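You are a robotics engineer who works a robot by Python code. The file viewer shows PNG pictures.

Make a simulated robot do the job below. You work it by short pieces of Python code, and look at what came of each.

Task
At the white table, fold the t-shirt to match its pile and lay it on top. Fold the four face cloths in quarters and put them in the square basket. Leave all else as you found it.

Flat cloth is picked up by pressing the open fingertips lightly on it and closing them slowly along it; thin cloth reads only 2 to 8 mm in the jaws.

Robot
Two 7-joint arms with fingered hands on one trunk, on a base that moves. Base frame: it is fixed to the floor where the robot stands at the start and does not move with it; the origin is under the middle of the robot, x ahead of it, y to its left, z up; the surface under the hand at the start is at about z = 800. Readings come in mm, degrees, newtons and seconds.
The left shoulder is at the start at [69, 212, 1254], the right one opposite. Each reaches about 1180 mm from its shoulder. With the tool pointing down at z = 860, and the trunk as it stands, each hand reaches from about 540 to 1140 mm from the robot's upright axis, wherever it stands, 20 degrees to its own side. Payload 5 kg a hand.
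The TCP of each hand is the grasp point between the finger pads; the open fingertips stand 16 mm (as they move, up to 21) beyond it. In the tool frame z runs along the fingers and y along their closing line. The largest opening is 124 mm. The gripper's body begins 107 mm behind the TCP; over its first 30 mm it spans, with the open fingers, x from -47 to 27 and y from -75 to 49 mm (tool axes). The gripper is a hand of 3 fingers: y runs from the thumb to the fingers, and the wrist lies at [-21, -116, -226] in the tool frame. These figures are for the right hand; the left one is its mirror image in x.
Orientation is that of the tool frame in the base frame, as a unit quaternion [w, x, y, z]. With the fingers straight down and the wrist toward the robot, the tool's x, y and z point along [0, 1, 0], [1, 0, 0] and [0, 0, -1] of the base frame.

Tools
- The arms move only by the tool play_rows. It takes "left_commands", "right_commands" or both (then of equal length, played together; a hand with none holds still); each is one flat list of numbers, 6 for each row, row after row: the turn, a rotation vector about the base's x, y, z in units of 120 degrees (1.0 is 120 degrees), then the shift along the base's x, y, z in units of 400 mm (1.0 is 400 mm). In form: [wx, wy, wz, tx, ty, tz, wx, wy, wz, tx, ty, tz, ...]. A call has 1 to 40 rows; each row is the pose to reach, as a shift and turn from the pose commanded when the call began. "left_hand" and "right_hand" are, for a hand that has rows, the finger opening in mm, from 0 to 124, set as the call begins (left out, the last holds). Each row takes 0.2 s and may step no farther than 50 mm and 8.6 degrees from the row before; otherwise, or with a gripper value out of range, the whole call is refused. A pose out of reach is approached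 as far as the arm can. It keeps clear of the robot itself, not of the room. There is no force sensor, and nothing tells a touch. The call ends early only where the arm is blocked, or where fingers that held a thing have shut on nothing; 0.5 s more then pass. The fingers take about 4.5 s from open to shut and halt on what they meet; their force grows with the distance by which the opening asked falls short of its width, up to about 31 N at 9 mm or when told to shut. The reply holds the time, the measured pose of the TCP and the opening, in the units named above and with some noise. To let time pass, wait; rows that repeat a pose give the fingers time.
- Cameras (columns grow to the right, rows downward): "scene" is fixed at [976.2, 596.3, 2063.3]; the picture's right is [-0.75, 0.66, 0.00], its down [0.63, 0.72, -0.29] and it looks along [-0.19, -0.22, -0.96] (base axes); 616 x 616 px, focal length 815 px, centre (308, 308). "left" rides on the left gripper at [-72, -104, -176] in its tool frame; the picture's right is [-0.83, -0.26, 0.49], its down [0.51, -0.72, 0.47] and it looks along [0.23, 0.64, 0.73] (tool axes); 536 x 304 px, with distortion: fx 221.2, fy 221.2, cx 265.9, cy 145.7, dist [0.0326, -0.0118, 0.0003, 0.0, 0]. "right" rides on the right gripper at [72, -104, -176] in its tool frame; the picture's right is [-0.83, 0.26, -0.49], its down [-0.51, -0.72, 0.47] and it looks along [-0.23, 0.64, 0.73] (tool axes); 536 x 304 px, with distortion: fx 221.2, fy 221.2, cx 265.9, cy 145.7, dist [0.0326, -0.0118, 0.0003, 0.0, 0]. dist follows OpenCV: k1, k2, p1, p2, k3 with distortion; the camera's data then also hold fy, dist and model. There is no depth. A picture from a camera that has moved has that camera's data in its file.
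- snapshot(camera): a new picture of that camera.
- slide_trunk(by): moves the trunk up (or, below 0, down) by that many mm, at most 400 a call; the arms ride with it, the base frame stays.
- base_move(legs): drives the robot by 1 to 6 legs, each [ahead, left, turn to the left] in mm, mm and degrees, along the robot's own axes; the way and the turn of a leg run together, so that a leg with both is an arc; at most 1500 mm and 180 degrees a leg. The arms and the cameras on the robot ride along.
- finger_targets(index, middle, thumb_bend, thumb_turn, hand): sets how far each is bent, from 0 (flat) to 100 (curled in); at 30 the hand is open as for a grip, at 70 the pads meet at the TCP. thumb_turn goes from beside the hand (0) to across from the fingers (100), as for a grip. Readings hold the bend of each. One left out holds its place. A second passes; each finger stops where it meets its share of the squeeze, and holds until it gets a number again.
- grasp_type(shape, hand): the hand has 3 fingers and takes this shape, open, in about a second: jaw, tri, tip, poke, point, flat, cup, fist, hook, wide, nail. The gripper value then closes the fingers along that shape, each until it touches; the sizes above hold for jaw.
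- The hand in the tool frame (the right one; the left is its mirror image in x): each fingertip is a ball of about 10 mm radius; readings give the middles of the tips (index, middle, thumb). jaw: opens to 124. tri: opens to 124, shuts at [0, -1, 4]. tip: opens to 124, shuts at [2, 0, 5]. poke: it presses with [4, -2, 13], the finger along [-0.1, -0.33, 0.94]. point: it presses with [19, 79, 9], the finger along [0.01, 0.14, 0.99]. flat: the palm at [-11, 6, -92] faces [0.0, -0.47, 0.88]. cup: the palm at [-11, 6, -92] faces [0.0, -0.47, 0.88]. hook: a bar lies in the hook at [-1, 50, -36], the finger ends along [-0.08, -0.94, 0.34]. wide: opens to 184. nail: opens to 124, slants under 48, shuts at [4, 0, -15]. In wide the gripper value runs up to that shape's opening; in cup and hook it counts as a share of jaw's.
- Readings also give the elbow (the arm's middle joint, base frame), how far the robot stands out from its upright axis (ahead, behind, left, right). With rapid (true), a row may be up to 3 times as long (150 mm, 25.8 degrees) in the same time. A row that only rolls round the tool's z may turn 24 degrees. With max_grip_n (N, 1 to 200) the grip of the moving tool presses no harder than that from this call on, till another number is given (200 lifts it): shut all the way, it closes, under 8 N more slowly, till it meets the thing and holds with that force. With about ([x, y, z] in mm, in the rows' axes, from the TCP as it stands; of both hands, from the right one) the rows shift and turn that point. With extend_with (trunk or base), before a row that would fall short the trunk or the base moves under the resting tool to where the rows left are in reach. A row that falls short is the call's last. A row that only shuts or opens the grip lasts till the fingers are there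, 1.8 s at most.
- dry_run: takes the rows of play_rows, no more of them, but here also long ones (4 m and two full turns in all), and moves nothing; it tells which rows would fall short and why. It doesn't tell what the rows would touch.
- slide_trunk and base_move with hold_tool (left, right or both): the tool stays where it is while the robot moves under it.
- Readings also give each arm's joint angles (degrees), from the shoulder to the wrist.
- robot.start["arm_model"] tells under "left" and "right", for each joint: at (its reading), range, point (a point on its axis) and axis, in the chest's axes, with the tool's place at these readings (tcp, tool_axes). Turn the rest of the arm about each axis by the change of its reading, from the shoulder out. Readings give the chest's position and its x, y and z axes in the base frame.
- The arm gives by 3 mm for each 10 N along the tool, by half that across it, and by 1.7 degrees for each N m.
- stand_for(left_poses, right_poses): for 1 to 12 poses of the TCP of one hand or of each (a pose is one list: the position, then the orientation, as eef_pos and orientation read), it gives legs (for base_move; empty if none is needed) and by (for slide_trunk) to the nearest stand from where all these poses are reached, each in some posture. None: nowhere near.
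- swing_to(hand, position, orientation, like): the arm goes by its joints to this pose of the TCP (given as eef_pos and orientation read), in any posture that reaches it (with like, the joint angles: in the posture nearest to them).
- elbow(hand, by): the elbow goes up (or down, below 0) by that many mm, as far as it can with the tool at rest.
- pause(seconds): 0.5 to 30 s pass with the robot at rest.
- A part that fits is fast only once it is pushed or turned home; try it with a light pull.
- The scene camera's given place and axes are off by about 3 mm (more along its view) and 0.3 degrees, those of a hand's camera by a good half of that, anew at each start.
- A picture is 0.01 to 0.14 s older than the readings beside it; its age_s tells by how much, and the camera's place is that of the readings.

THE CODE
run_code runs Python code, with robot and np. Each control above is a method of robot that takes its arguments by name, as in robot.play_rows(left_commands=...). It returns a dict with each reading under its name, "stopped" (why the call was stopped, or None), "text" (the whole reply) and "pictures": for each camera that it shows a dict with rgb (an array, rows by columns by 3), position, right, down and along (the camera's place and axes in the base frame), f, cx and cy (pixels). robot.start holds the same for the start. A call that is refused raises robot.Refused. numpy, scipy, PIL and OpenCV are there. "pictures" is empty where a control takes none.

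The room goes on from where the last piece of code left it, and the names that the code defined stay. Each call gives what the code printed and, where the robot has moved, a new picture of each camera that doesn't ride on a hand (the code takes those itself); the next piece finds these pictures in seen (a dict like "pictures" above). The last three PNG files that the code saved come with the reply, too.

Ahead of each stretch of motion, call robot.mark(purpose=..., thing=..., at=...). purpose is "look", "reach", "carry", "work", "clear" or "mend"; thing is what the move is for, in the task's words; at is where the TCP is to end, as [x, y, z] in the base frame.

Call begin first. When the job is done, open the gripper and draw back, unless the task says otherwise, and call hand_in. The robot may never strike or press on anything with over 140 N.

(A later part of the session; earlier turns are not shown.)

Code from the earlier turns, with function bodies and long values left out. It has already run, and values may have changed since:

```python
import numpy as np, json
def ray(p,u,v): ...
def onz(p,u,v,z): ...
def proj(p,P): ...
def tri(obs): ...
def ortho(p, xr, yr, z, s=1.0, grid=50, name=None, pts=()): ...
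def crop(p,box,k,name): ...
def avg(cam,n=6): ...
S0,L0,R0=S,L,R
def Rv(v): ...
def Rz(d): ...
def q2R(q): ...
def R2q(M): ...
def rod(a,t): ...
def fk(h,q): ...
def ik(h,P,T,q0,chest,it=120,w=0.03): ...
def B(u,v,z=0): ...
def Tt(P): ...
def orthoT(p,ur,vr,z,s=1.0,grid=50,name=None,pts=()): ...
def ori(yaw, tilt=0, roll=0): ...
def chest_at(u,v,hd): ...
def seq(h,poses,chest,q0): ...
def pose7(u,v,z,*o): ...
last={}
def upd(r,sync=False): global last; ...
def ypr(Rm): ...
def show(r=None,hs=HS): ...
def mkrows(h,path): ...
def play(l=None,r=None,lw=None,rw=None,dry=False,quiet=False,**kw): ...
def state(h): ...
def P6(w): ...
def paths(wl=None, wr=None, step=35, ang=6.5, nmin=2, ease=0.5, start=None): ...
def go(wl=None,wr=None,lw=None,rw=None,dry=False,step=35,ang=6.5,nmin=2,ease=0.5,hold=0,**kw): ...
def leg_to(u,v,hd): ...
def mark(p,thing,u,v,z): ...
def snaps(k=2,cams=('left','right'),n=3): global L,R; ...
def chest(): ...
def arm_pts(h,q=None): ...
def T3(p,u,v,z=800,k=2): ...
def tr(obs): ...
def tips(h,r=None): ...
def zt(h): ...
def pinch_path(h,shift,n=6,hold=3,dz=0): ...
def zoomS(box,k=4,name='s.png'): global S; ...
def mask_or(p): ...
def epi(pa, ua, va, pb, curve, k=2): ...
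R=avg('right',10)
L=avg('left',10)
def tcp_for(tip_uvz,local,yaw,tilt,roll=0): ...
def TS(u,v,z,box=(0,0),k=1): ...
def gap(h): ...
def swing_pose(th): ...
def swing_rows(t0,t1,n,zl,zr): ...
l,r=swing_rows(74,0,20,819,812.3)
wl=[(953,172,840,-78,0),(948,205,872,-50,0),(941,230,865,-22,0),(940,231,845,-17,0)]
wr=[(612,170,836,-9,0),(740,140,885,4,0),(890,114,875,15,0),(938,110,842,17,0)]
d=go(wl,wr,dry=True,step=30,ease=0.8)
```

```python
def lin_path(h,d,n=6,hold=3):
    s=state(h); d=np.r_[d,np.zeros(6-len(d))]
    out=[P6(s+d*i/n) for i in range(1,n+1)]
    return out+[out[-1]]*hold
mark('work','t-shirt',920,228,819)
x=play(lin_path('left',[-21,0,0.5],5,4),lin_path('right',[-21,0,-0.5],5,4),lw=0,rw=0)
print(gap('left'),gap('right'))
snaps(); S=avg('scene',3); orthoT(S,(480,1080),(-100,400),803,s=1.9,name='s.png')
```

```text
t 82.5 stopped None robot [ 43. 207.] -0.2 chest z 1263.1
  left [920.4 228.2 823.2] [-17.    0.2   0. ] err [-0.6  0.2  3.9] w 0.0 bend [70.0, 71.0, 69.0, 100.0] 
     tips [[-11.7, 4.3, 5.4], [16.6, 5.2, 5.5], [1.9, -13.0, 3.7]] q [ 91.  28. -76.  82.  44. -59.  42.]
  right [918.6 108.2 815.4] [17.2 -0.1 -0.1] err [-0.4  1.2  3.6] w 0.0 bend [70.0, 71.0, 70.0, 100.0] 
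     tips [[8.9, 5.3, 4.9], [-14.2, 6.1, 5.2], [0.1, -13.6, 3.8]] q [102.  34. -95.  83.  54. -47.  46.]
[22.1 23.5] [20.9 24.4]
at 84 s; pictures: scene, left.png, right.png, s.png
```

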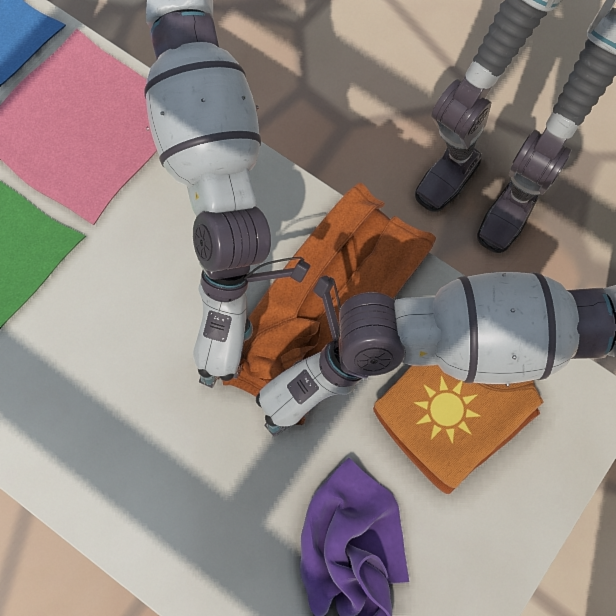

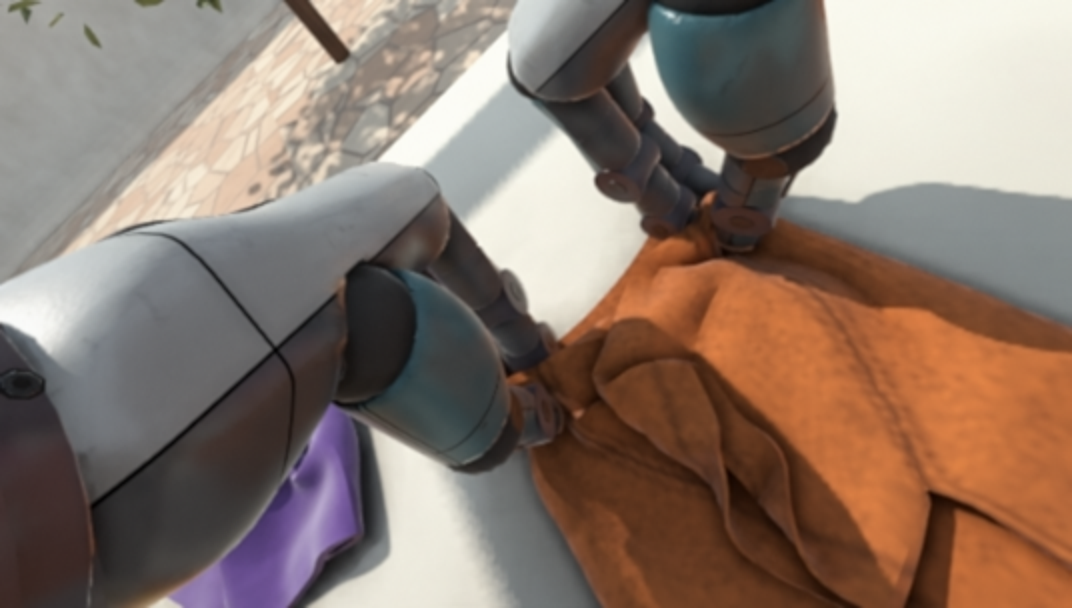

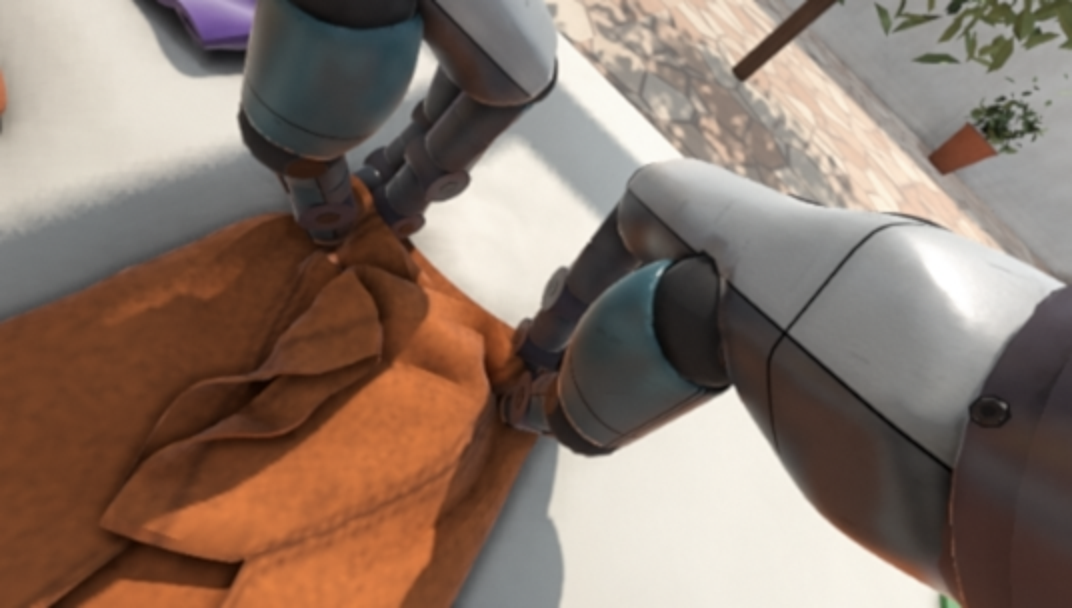

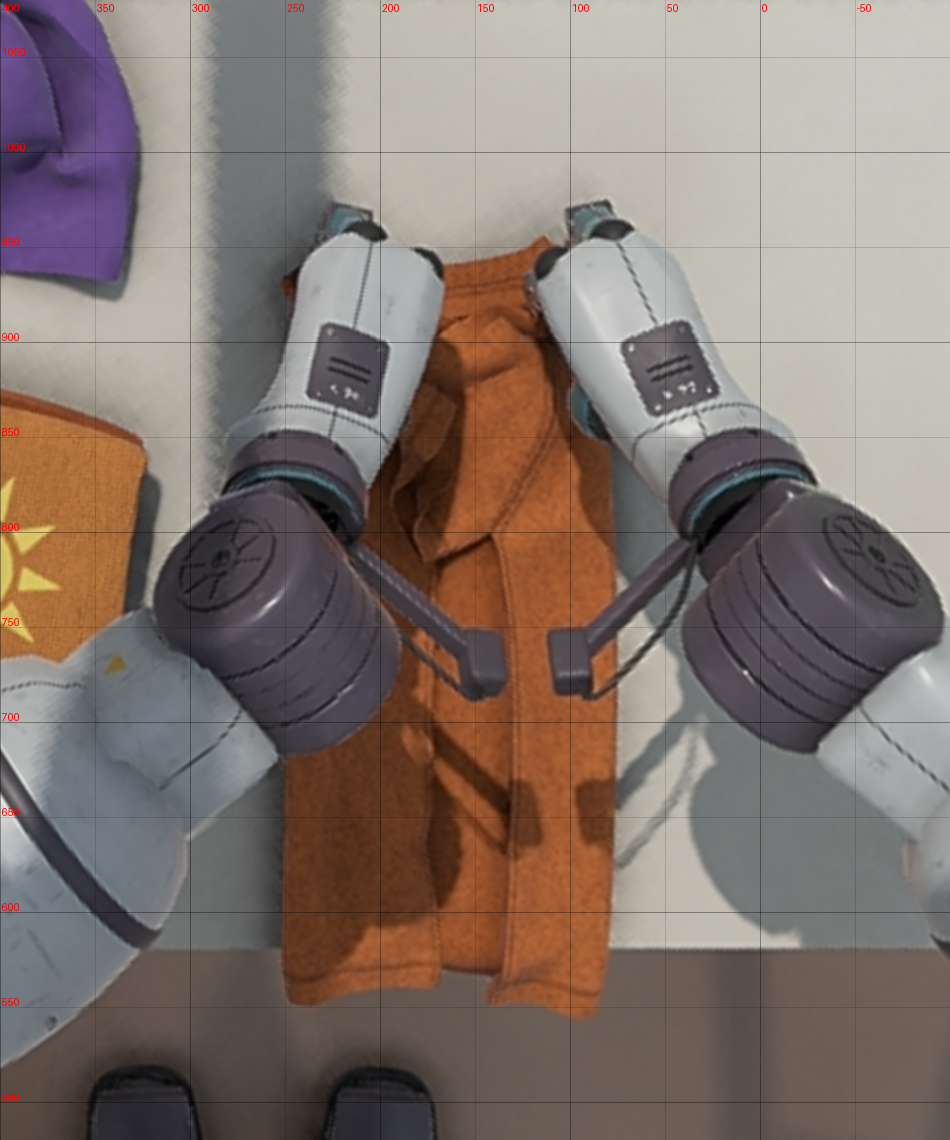

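```python
def both(u,z,tilt,spl,half=61,vc=167.5,dzl=6,yaw=0):
    a=np.radians(yaw); n=np.array([-np.sin(a),np.cos(a)])
    return (u+n[0]*half,vc+n[1]*half,z+dzl,yaw-spl,tilt),(u-n[0]*half,vc-n[1]*half,z,yaw+spl,tilt)
def go2(ws,**kw):
    wl=[w[0] for w in ws]; wr=[w[1] for w in ws]
    k={a:b for a,b in kw.items() if a in('step','ang','ease','nmin','hold')}
    d=go(wl,wr,dry=True,**k)
    if 'every row is in reach' in d['text']: return go(wl,wr,**kw)
mark('work','t-shirt',612,228,842)
x=go2([both(913,842,3,17),both(875,903,10,16.5),both(812,941,18,15.5),both(762,946,24,14.5)],step=22)
print(gap('left'),gap('right'))
snaps(); zoomS((200,160,480,440),4)
```

```text
every row is in reach
left fingertips at the last pose, as now bent (base frame): [[700.0, 380.0, 949.0], [701.0, 403.0, 949.0], [684.0, 392.0, 943.0]]
right fingertips at the last pose, as now bent (base frame): [[721.0, 281.0, 943.0], [734.0, 258.0, 944.0], [712.0, 264.0, 937.0]]
t 86.9 stopped None robot [ 43. 207.] -0.2 chest z 1263.0
  left [762.  229.4 952.3] [-14.2  24.1  -0.2] err [0.  0.9 0.3] w 0.0 bend [70.0, 71.0, 69.0, 100.0] 
     tips [[-7.8, 3.5, 4.7], [16.6, 5.2, 5.5], [2.7, -13.2, 3.5]] q [ 84.  43. -73. 124.  12. -70.  68.]
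  right [762.3 107.8 946.7] [14.6 24.2  0. ] err [0.3 1.3 0.7] w 0.0 bend [70.0, 71.0, 70.0, 100.0] 
     tips [[10.0, 5.0, 5.8], [-16.3, 5.1, 4.5], [-0.6, -12.1, 3.9]] q [ 97.  53. -88. 125.  14. -60.  77.]
[19.8 23.1] [20.2 23.3]
at 88 s; pictures: scene, left.png, right.png, s.png
```

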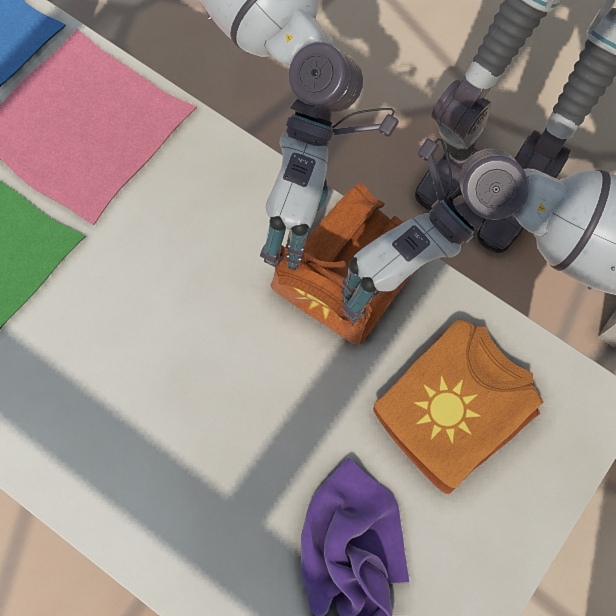

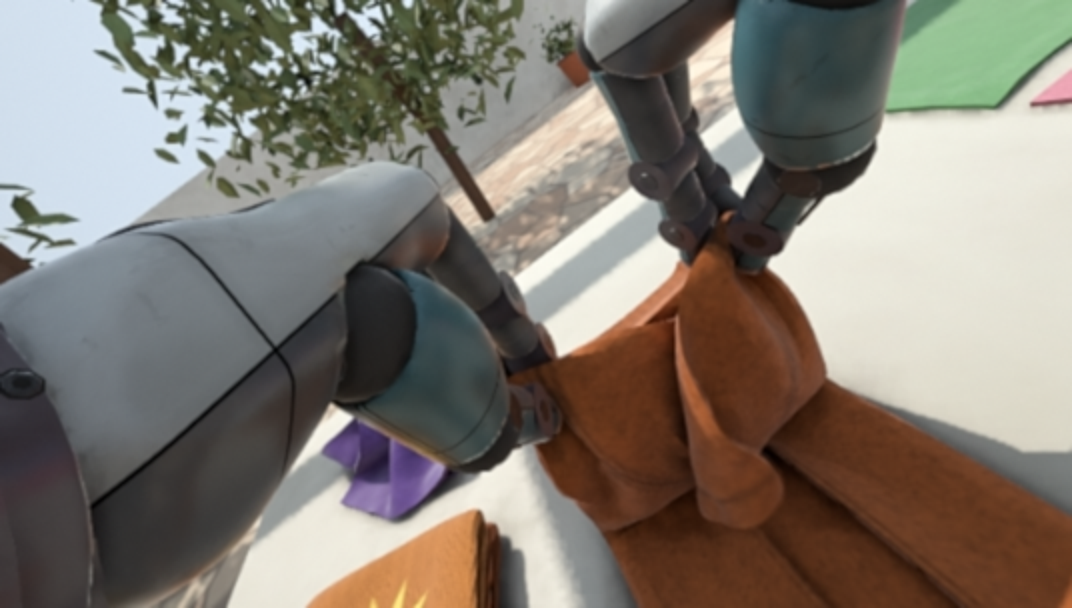

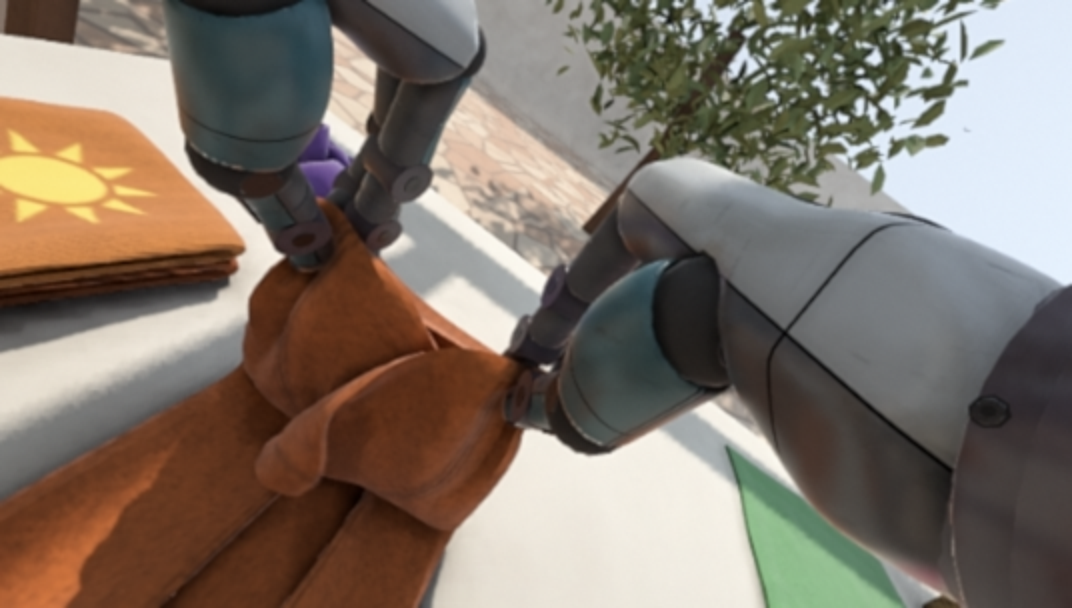

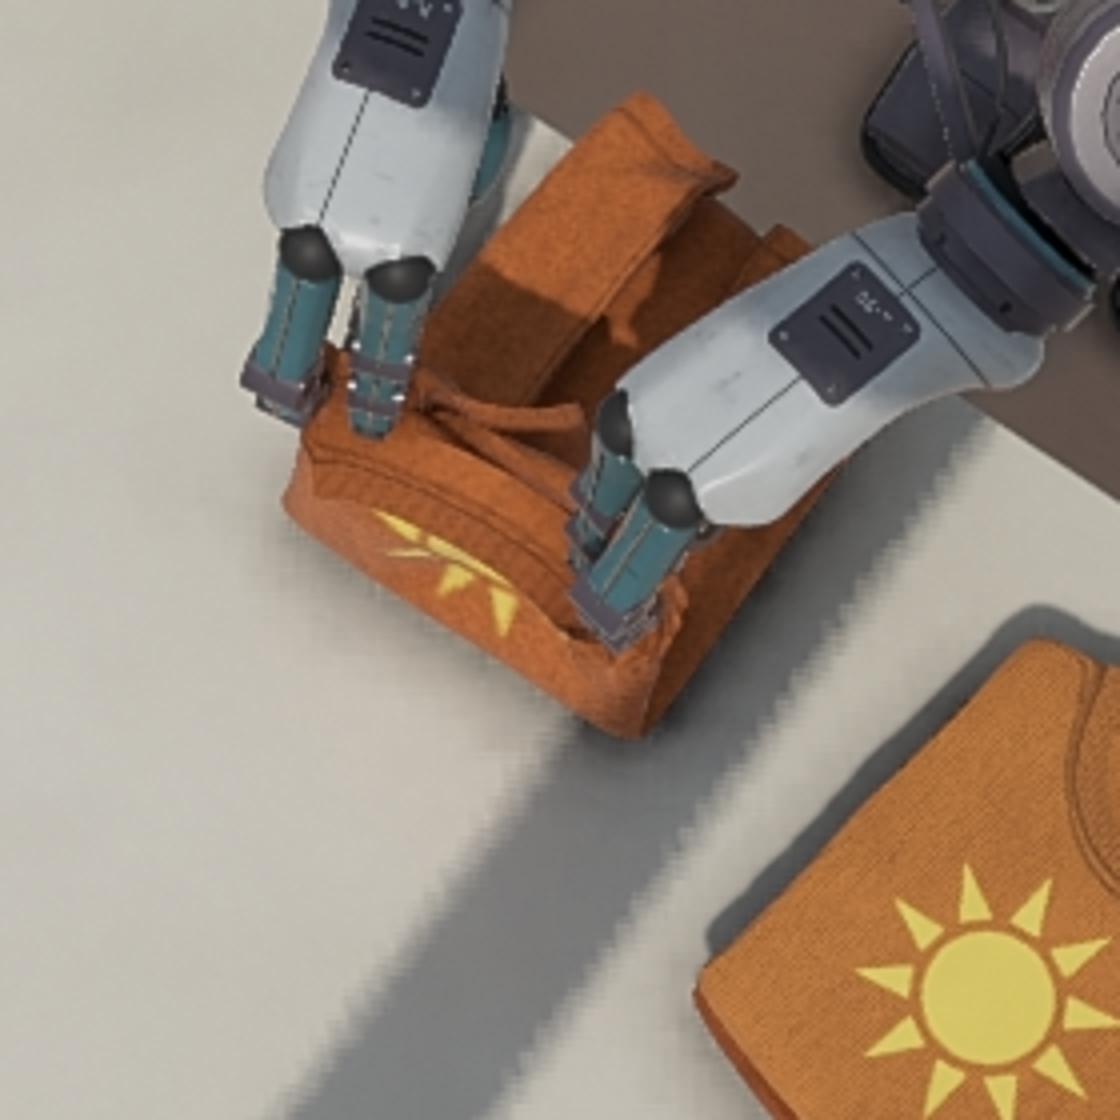

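```python
print(TS(283,505,812,(200,160),4),TS(640,740,812,(200,160),4))
x=go2([both(715,932,30,13.5),both(662,890,38,12.5),both(626,840,45,12)],step=20)
print(gap('left'),gap('right'))
snaps(); S=avg('scene',3); orthoT(S,(480,880),(0,400),815,s=2.6,name='s.png')
```

```text
[783.6  78.6 812. ] [778.9 251.3 812. ]
every row is in reach
left fingertips at the last pose, as now bent (base frame): [[568.0, 351.0, 845.0], [568.0, 375.0, 846.0], [555.0, 362.0, 834.0]]
right fingertips at the last pose, as now bent (base frame): [[591.0, 253.0, 840.0], [601.0, 229.0, 840.0], [583.0, 237.0, 829.0]]
t 92.3 stopped None robot [ 43. 207.] -0.2 chest z 1261.9
  left [625.9 229.1 846.3] [-12.1  45.   -0.1] err [-0.1  0.6  0.3] w 0.0 bend [70.0, 71.0, 69.0, 100.0] 
     tips [[-9.0, 3.3, 4.8], [16.6, 5.2, 5.5], [3.8, -12.7, 3.2]] q [ 60.  46. -83. 131. -43. -71.  88.]
  right [625.6 107.5 840.7] [12.2 44.8 -0.3] err [-0.4  1.   0.7] w 0.0 bend [70.0, 71.0, 70.0, 100.0] 
     tips [[10.0, 5.0, 5.8], [-16.3, 5.1, 4.5], [-0.6, -12.1, 3.9]] q [ 71.  56. -96. 132. -44. -70. 100.]
[20.6 22.1] [20.2 23.3]
at 92 s; pictures: scene, left.png, right.png, s.png
```

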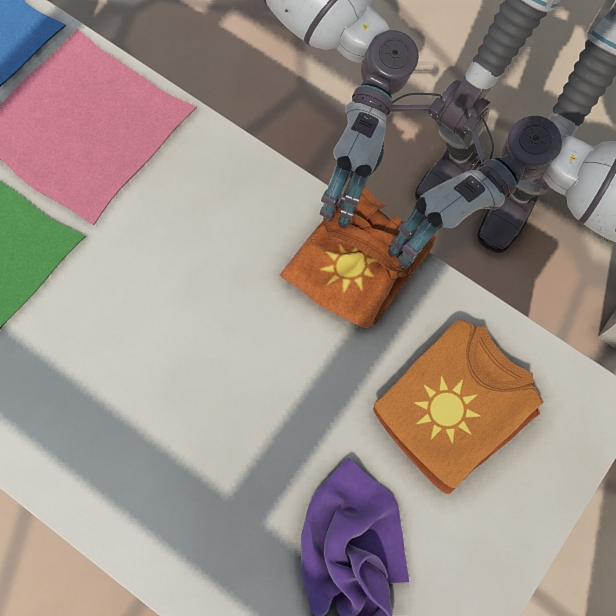

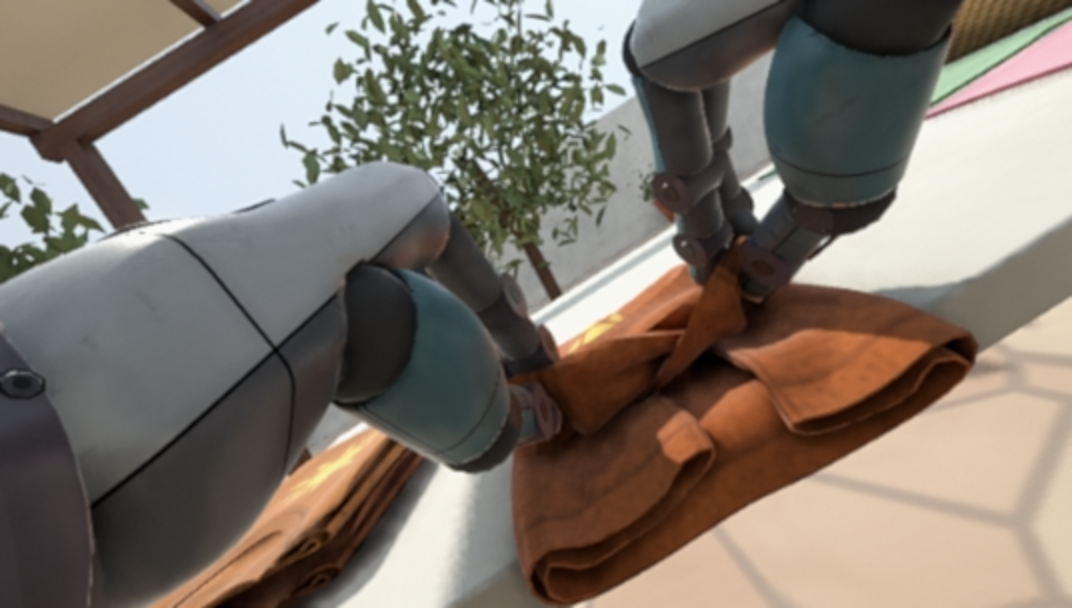

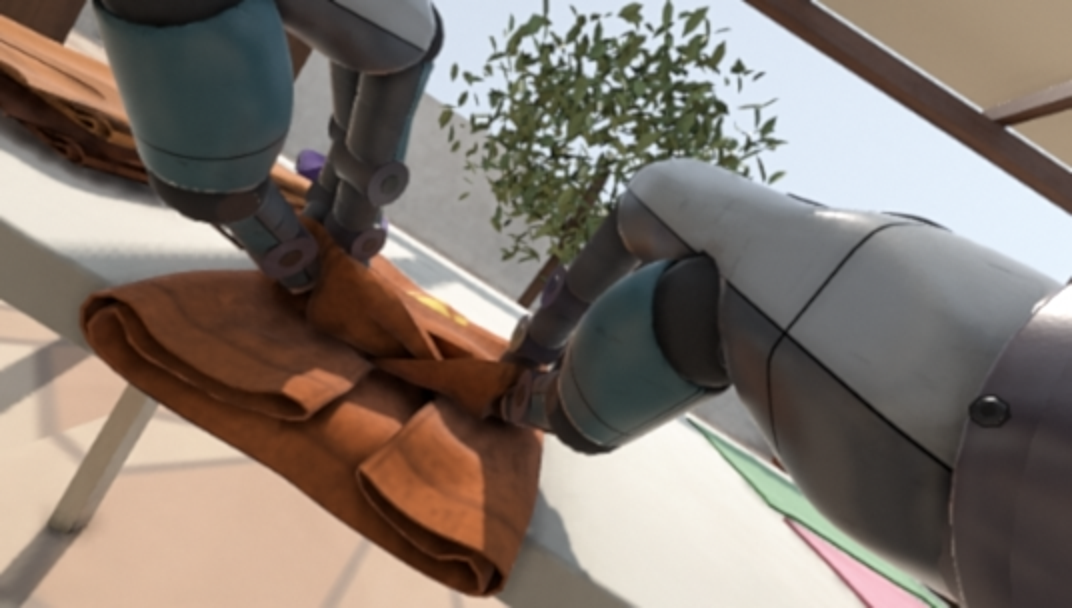

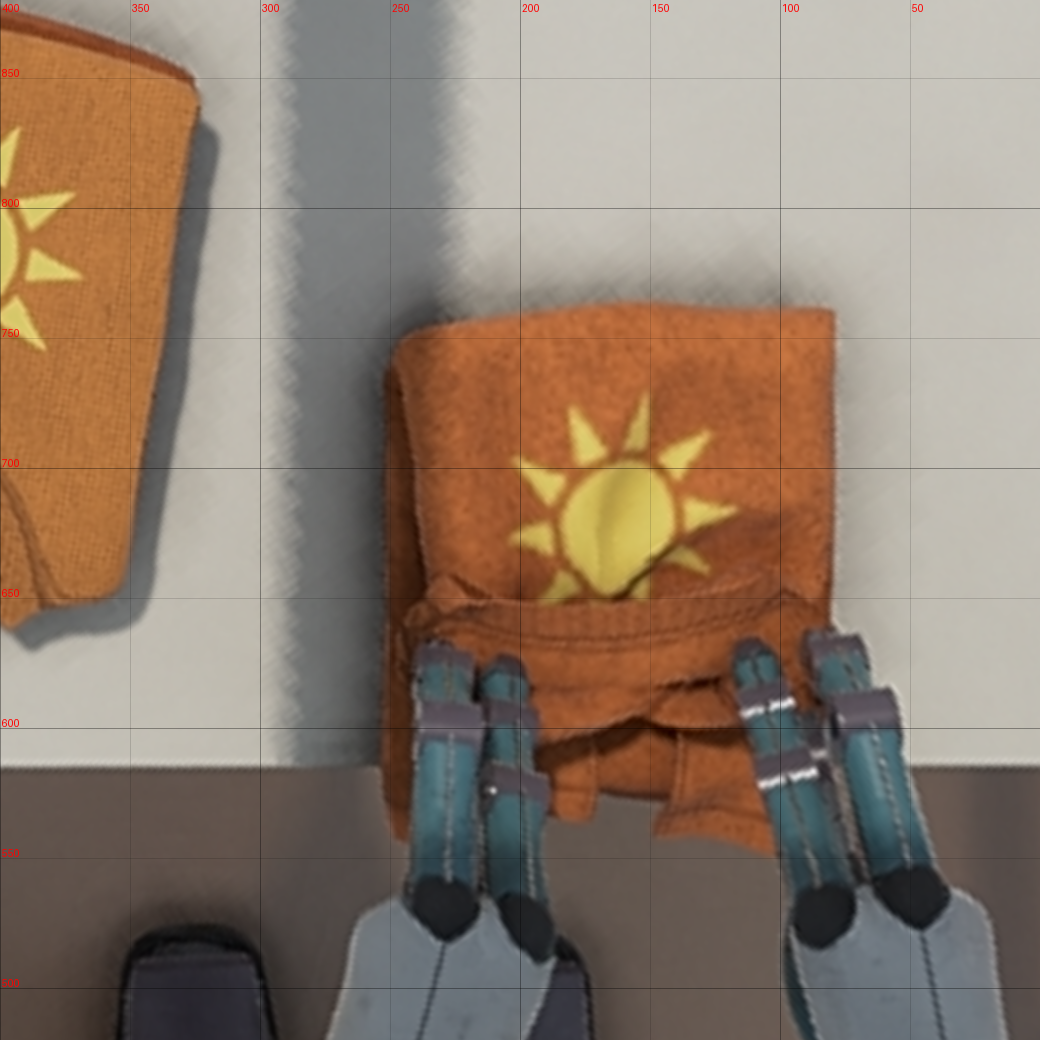

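```python
for bu,bv in [(-30,270)]:
    ch=chest_at(bu,bv,0)
    W=[both(626,840,45,12),both(560,830,22,16),both(520,810,35,16),both(560,790,50,16),both(585,825,45,14),both(680,1060,15,17,vc=260),both(850,1060,10,17,vc=402,yaw=-11),both(675,865,45,14,vc=443,yaw=-11),both(600,865,50,14,vc=457,yaw=-11)]
    W=[[tuple(round(float(x)) for x in w) for w in ww] for ww in W]
    seq('left',[w[0] for w in W],ch,last['left_joint angles']); seq('right',[w[1] for w in W],ch,last['right_joint angles'])
orthoT(S0,(600,920),(280,600),829,s=3,name='a.png')
```

```text
left (626, 228, 846, -12, 45) [ 47.  30. -61. 121. -39. -60.  71.] 0.0 0.0 elb [214. 699. 861.]
left (560, 228, 836, -16, 22) [ 46.  28. -55. 129.  -9. -75.  49.] 0.0 0.0 elb [213. 683. 852.]
left (520, 228, 816, -16, 35) [ 29.  27. -51. 130. -32. -58.  51.] 0.0 0.0 elb [ 90. 677. 817.]
left (560, 228, 796, -16, 50) [ 22.  22. -44. 120. -55. -36.  66.] 0.0 0.0 elb [ 34. 644. 801.]
left (585, 228, 831, -14, 45) [ 27.  21. -44. 124. -40. -45.  54.] 0.0 0.0 elb [ 79. 636. 800.]
left (680, 321, 1066, -17, 15) [ 79.  36. -46. 125.  34. -87.  45.] 0.0 0.0 elb [ 377.  747. 1034.]
left (862, 462, 1066, -28, 10) [ 90.  41. -49.  91.  62. -66.  10.] 0.0 0.0 elb [ 391.  780. 1111.]
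left (687, 503, 871, -25, 45) [ 30.  51. -23. 116.  10. -14.  39.] 0.0 0.0 elb [ 95. 849. 947.]
left (612, 517, 871, -25, 50) [ 12.  48. -10. 122.   4.  -7.  38.] 0.0 0.0 elb [  0. 838. 932.]
right (626, 106, 840, 12, 45) [ 52.  60. -66. 125. -41. -50.  96.] 0.0 0.0 elb [ 173. -336. 1017.]
right (560, 106, 830, 16, 22) [ 52.  63. -59. 134.  -1. -53.  68.] 0.0 0.0 elb [ 165. -351. 1041.]
right (520, 106, 810, 16, 35) [ 27.  60. -45. 134. -31. -45.  79.] 0.0 0.0 elb [  70. -343.  996.]
right (560, 106, 790, 16, 50) [ 12.  44. -27. 123. -60. -25.  90.] 0.0 0.0 elb [ -15. -258.  900.]
right (585, 106, 825, 14, 45) [ 19.  46. -29. 127. -36. -33.  71.] 0.0 0.0 elb [  28. -270.  907.]
right (680, 199, 1060, 17, 15) [ 84.  44. -53. 125.  37. -80.  50.] 0.0 0.0 elb [ 364. -248. 1078.]
right (838, 342, 1060, 6, 10) [ 98.  19. -65.  92.  33. -83.  56.] 0.0 0.0 elb [ 487.  -67. 1129.]
right (663, 383, 865, 3, 45) [ 53.  18. -64. 113. -42. -72.  70.] 0.0 0.0 elb [266. -54. 846.]
right (588, 397, 865, 3, 50) [ 36.  12. -58. 117. -59. -64.  64.] 0.0 0.0 elb [142. -10. 790.]
at 92 s; pictures: a.png
```

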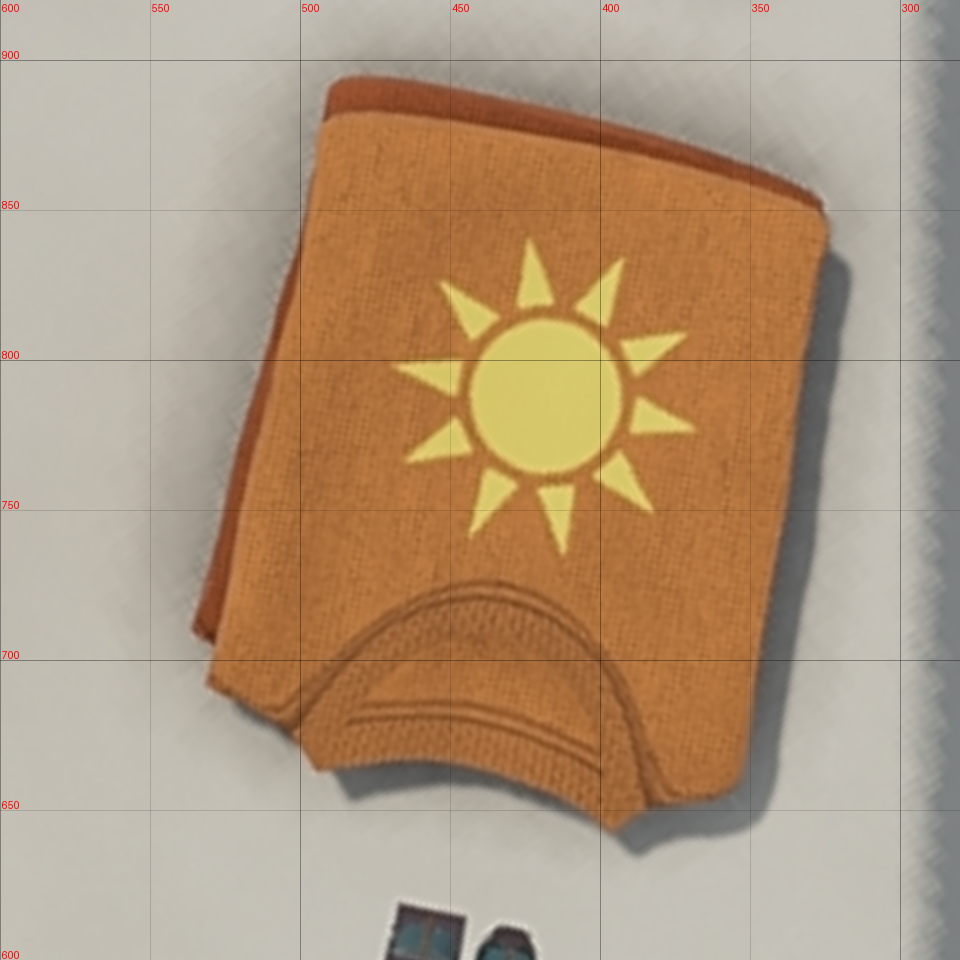

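```python
mark('work','t-shirt',620,232,846)
upd(robot.base_move(legs=[leg_to(-30,270,0)],hold_tool='both'),True); show()
w0=both(620,838,43,12.5,vc=171)
l1,r1=paths([w0[0]],[w0[1]],nmin=2)
x=play(l1,r1)
mark('clear','t-shirt',525,232,830)
W=[both(600,834,34,14,vc=171),both(565,830,25,16,vc=171),both(535,824,28,16,vc=171),both(505,818,36,16,vc=171)]
l2,r2=paths([w[0] for w in W],[w[1] for w in W],step=14)
l=[l1[-1]]*3+l2; r=[r1[-1]]*3+r2
d=play(l,r,dry=True)
if 'every row is in reach' in d['text']:
    x=play(l,r,lw=22,rw=22)
    snaps(); S=avg('scene',3); orthoT(S,(480,880),(0,400),815,s=2.6,name='s.png')
```

```text
t 95.5 stopped stopped in leg 1: the robot was blocked (the scanner: something stands in an arm's way); the commanded pose is now the measured one robot [ 27. 217.] -0.2 chest z 1262.0
  left [626.3 228.5 845.7] [-12.   44.9  -0.2] err [0. 0. 0.] w 0.0 bend [70.0, 71.0, 69.0, 100.0] 
     tips [[-9.0, 3.3, 4.8], [16.6, 5.2, 5.5], [3.8, -12.7, 3.2]] q [ 61.  44. -82. 129. -41. -71.  88.]
  right [626.5 106.9 840.3] [12.2 44.8 -0.2] err [0. 0. 0.] w 0.0 bend [70.0, 71.0, 70.0, 100.0] 
     tips [[10.0, 5.0, 5.8], [-16.3, 5.1, 4.5], [-0.6, -12.1, 3.9]] q [ 72.  57. -95. 131. -43. -67. 102.]
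t 96.3 stopped None robot [ 27. 217.] -0.2 chest z 1262.0
  left [619.6 232.  844.6] [-12.9  43.2   0.2] err [-0.4 -0.   0.6] w 0.0 bend [70.0, 71.0, 69.0, 100.0] 
     tips [[-9.0, 3.3, 4.8], [16.6, 5.2, 5.5], [3.8, -12.7, 3.2]] q [ 61.  45. -82. 130. -39. -71.  86.]
  right [619.9 110.3 837.5] [12.6 43.2 -0. ] err [-0.1  0.3 -0.5] w 0.0 bend [70.0, 71.0, 70.0, 100.0] 
     tips [[10.0, 5.0, 5.8], [-16.3, 5.1, 4.5], [-0.6, -12.1, 3.9]] q [ 72.  57. -95. 132. -42. -67. 100.]
every row is in reach
left fingertips at the last pose, as now bent (base frame): [[447.0, 326.0, 822.0], [451.0, 351.0, 823.0], [434.0, 340.0, 814.0]]
right fingertips at the last pose, as now bent (base frame): [[471.0, 229.0, 816.0], [483.0, 206.0, 817.0], [463.0, 213.0, 808.0]]
STOPPED time: 99.5
left_eef_pos: [483.9, 345.0, 832.2]
left_orientation: [0.164, 0.71, 0.668, 0.154]
left_width: 21.7
left_shape: jaw
left_bend: [63.0, 63.0, 63.0, 100.0]
left_fingertips: [[-7.9, 21.2, 5.2], [15.7, 20.6, 5.2], [-0.9, -22.7, 3.9]]
left_joint angles: [63.5, 46.1, -83.2, 138.6, -18.3, -76.7, 77.2]
left_elbow: [150.1, 801.0, 973.1]
right_eef_pos: [510.0, 226.5, 825.8]
right_orientation: [0.119, 0.497, 0.837, 0.193]
right_width: 22.2
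right_shape: jaw
right_bend: [63.0, 63.0, 63.0, 100.0]
right_fingertips: [[8.0, 20.2, 4.2], [-15.6, 20.7, 4.9], [-0.2, -21.4, 3.7]]
right_joint angles: [75.2, 60.5, -96.7, 140.4, -20.8, -67.2, 89.2]
right_elbow: [372.0, -320.1, 1077.1]
left joints allow a turn about the tool's z of: [110.0, -90.0]
right joints allow a turn about the tool's z of: [90.0, -90.0]
trunk travel left (down, up): [-448.0, 116.0]
robot x, y, heading: [-20.3, 218.1, 12.3]
stands out: [580.0, 260.0, 610.0, 690.0]
chest position: [30.5, 231.1, 1262.7]
chest axes: [[0.8785, 0.1913, -0.4378], [-0.213, 0.9771, -0.0005], [0.4277, 0.0937, 0.8991]]
stopped in row 10 (left hand): the arm was blocked; the commanded pose is now the measured one
t 99.5 stopped stopped in row 10 (left hand): the arm was blocked; the commanded pose is now the measured one robot [ 27. 217.] -0.2 chest z 1262.7
  left [547.1 232.1 832.2] [-16.  26.  -0.] err [42.1  0.1  8.2] w 21.7 bend [63.0, 63.0, 63.0, 100.0] 
     tips [[-7.9, 21.2, 5.2], [15.7, 20.6, 5.2], [-0.9, -22.7, 3.9]] q [ 64.  46. -83. 139. -18. -77.  77.]
  right [546.9 110.7 825.8] [16.2 26.2 -0.5] err [41.9  0.7  7.8] w 22.2 bend [63.0, 63.0, 63.0, 100.0] 
     tips [[8.0, 20.2, 4.2], [-15.6, 20.7, 4.9], [-0.2, -21.4, 3.7]] q [ 75.  60. -97. 140. -21. -67.  89.]
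at 100 s; pictures: scene, left.png, right.png, s.png
```

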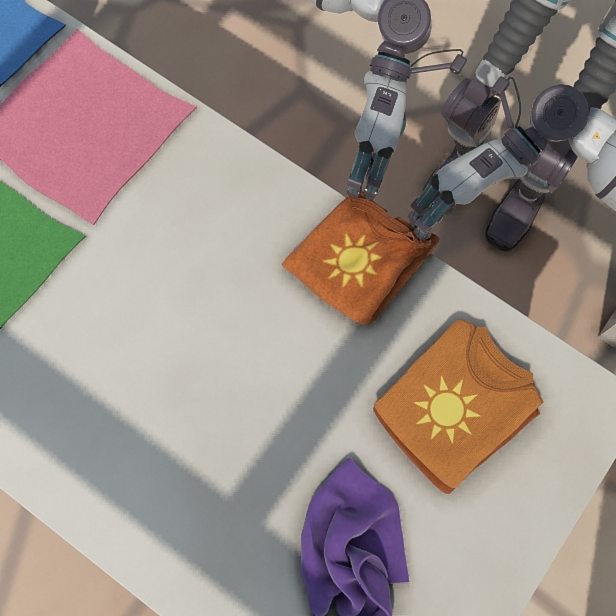

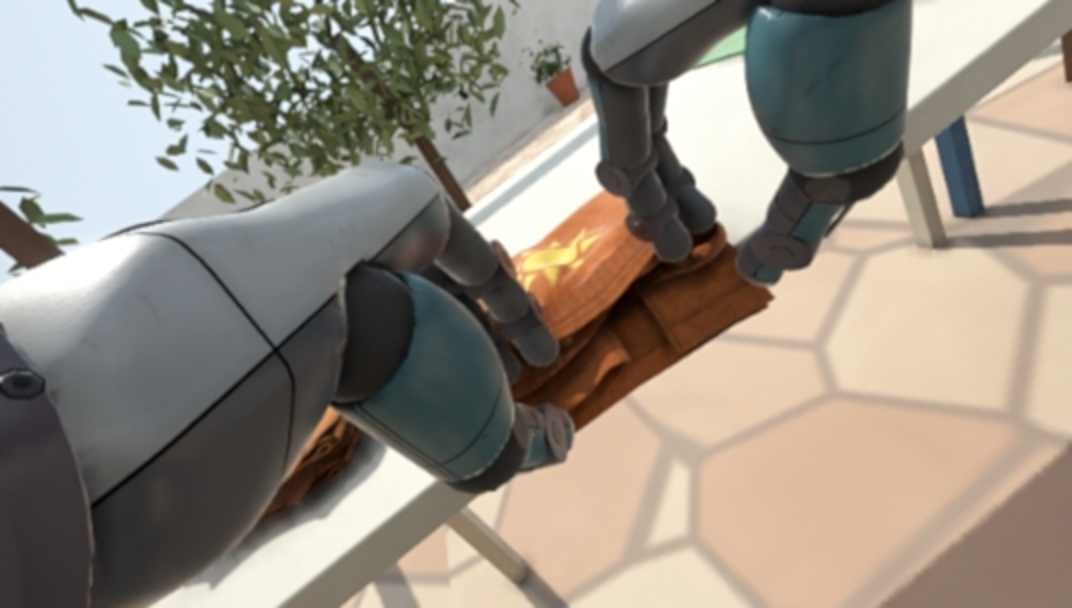

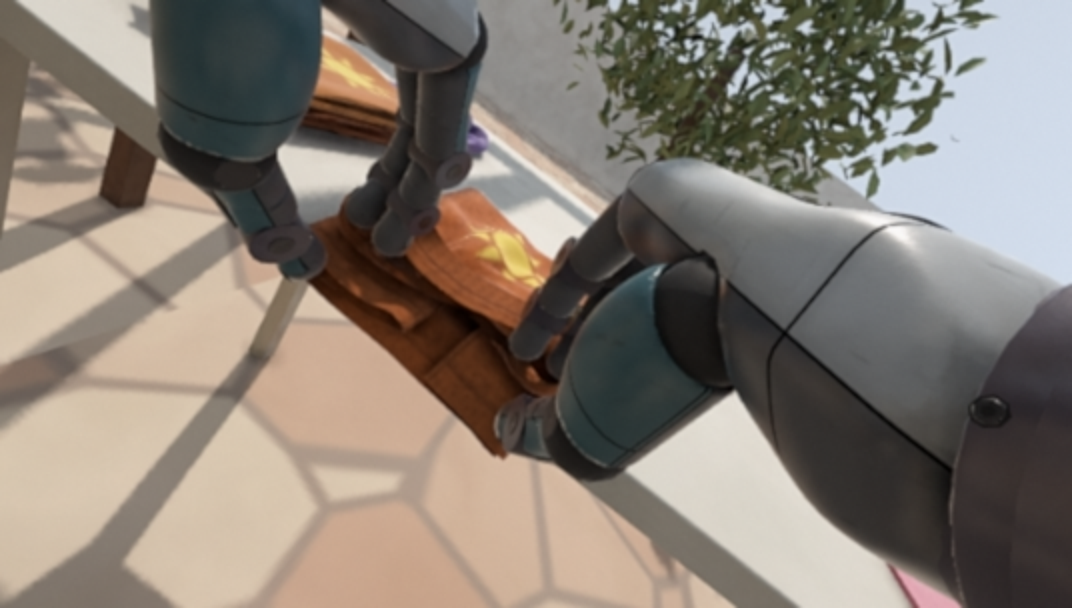

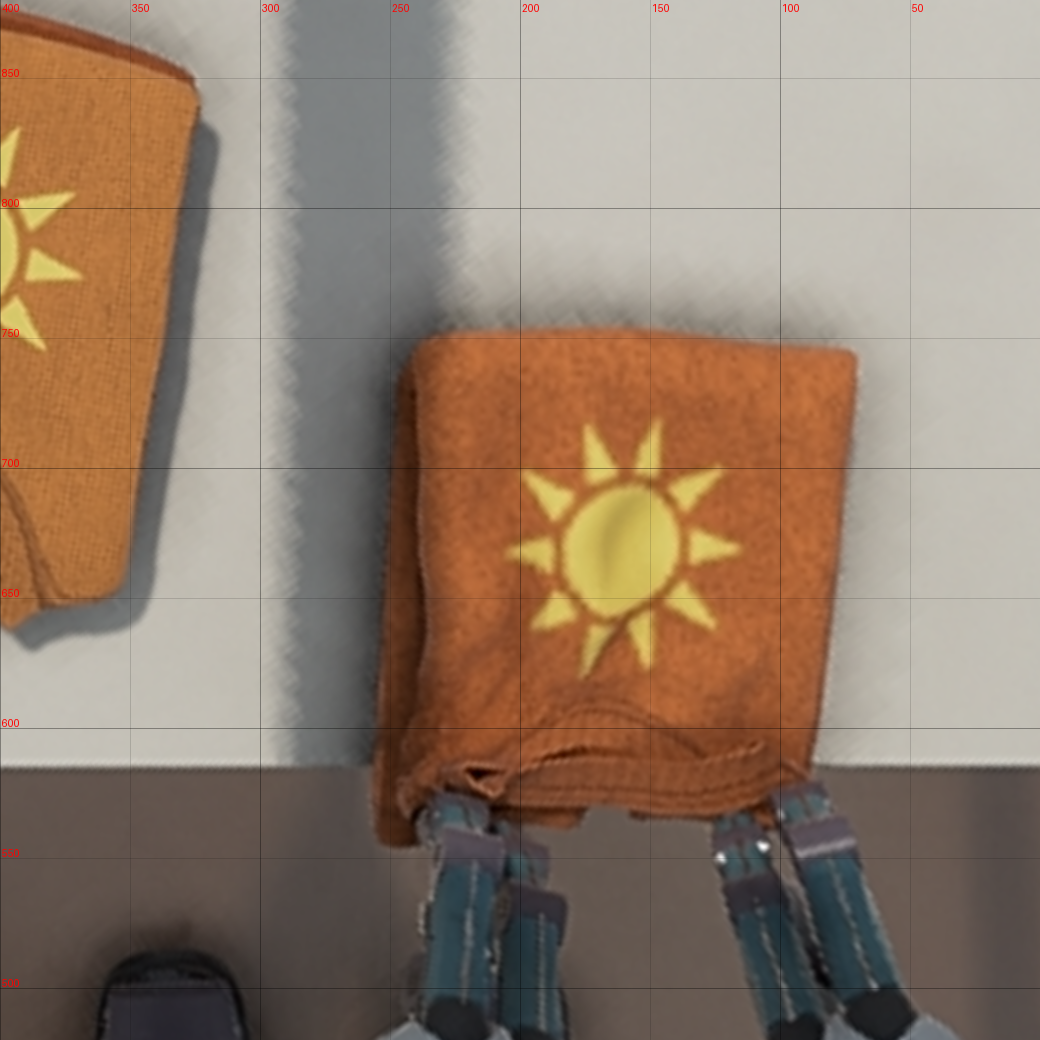

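```python
R=avg('right',8); L=avg('left',8); S=avg('scene',8)
crop(R,(130,70,310,250),6,'a.png'); crop(L,(230,70,410,250),6,'b.png'); crop(S,(320,175,460,275),8,'c.png')
print([Tt(p).round(0) for p in arm_pts('left')])
print([Tt(t).round(1) for t in tips('left')],[Tt(t).round(1) for t in tips('right')])
```

```text
[array([  98.,  347., 1254.]), array([  99.,  431., 1254.]), array([ 160.,  534., 1175.]), array([321., 750., 973.]), array([349., 607., 958.]), array([358., 308., 984.]), array([406., 295., 959.])]
[array([565.4, 218.6, 836.8]), array([571.4, 241.4, 836.5]), array([528.9, 236.4, 818.7])] [array([563.9, 124. , 830.9]), array([571.2, 101.5, 830.7]), array([530.1, 105.6, 813. ])]
at 100 s; pictures: a.png, b.png, c.png
```

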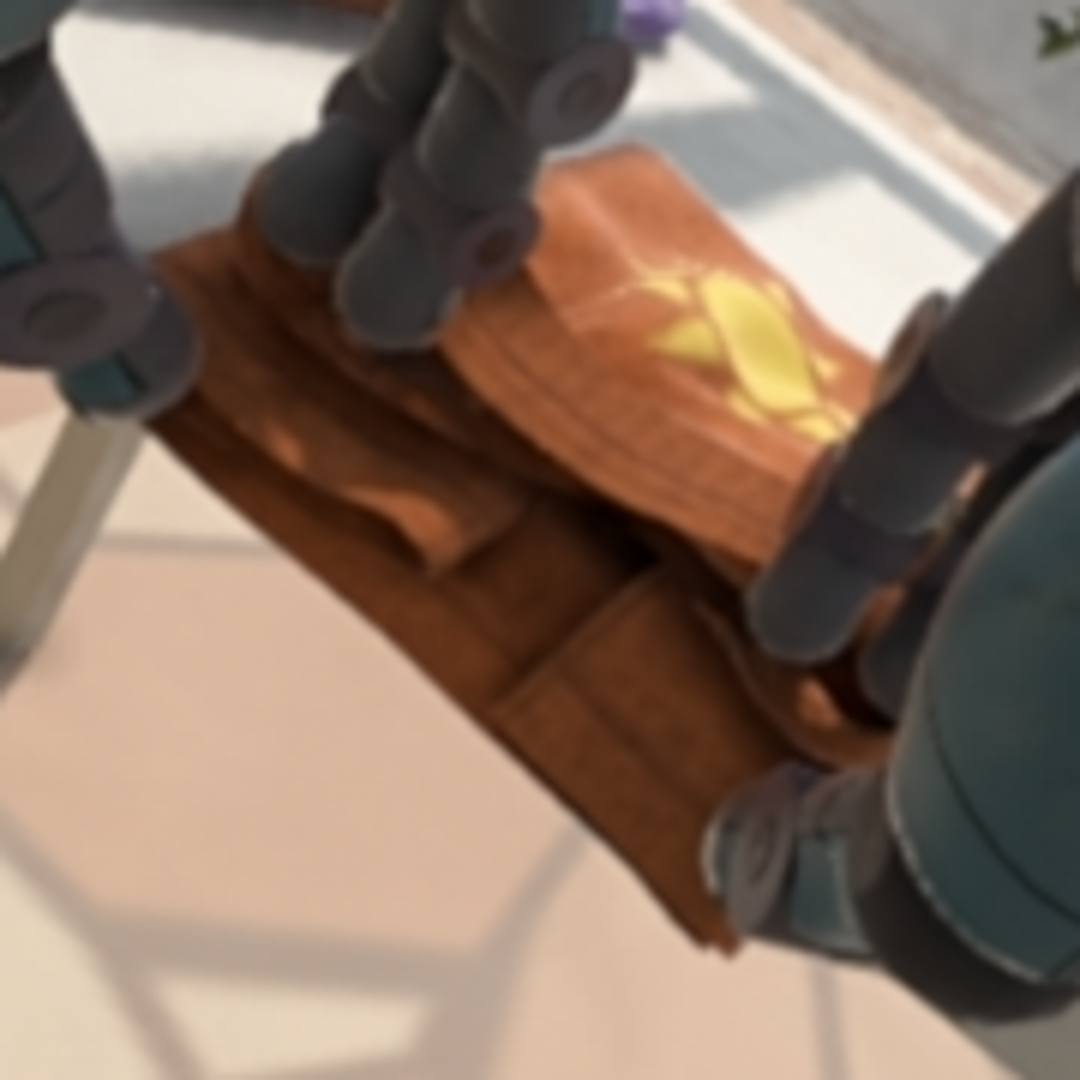

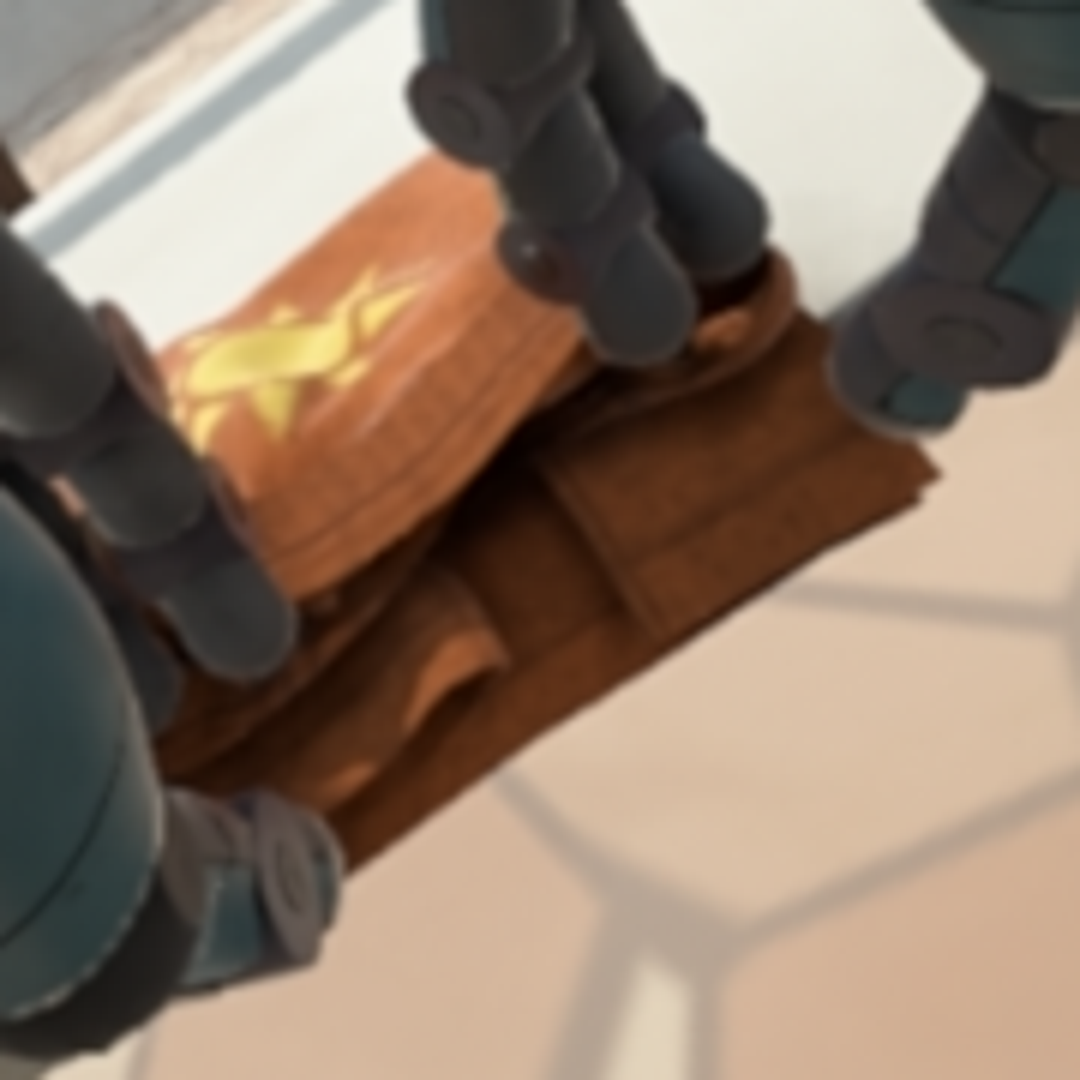

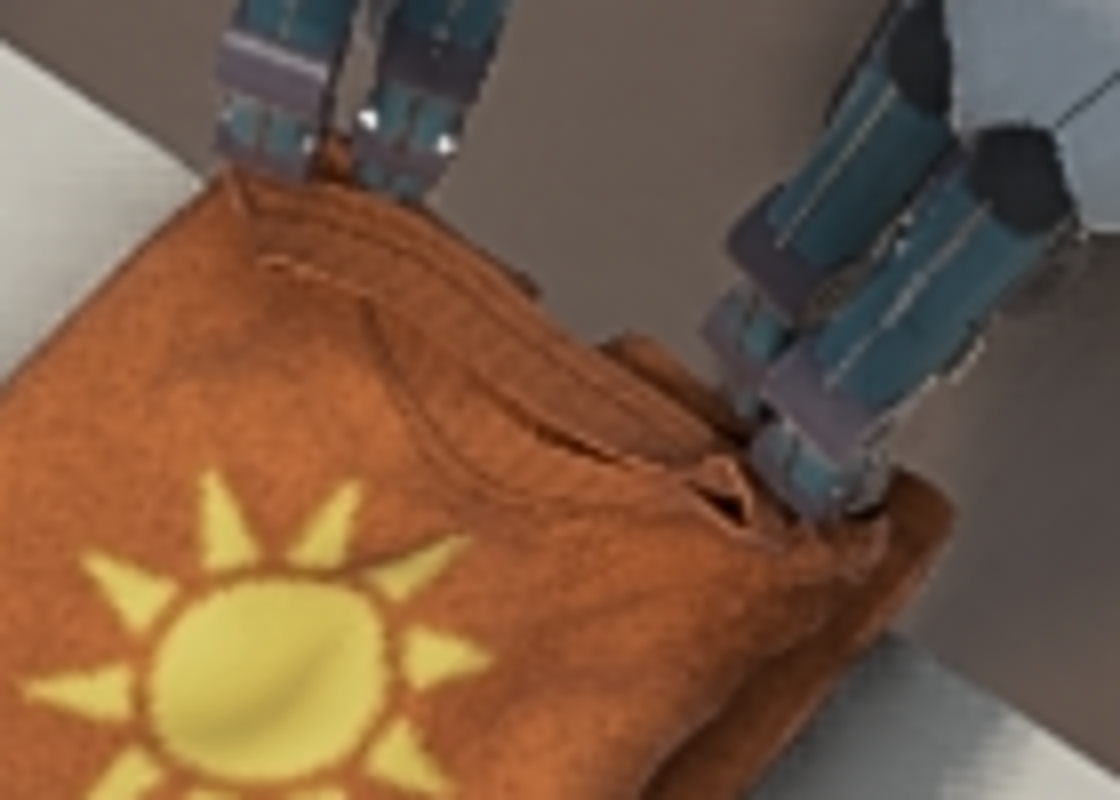

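```python
wr=[(533,98,820,22,43),(535,30,860,48,46),(545,-40,925,85,40)]
mark('look','the space beside the left arm',545,-40,925)
d=go(None,wr,dry=True,step=30)
if 'every row is in reach' in d['text']:
    x=go(None,wr,step=30)
    snaps(3,cams=('right',)); print(proj(R,arm_pts('left'))*3)
```

```text
every row is in reach
right fingertips at the last pose, as now bent (base frame): [[530.0, 96.0, 935.0], [554.0, 100.0, 936.0], [542.0, 64.0, 910.0]]
t 105.5 stopped None robot [ 27. 217.] -0.2 chest z 1262.9
  right [544.6 -40.4 925.7] [84.7 40.1  0.7] err [-0.4 -0.4  0.7] w 22.3 bend [63.0, 63.0, 63.0, 100.0] 
     tips [[8.0, 20.2, 4.2], [-15.6, 20.7, 4.9], [-0.2, -21.4, 3.7]] q [ 27.  67. -14. 111. -39.  60.  95.]
[[ 346.81333724 -513.90963241]
 [ 396.14781453 -397.4859365 ]
 [ 468.6210186  -145.50186828]
 [ 564.78699132  185.85520417]
 [ 564.74964083  204.33826   ]
 [ 534.71309697  163.82547595]
 [ 577.62755966  233.65656397]]
at 105 s; pictures: scene, right.png
```

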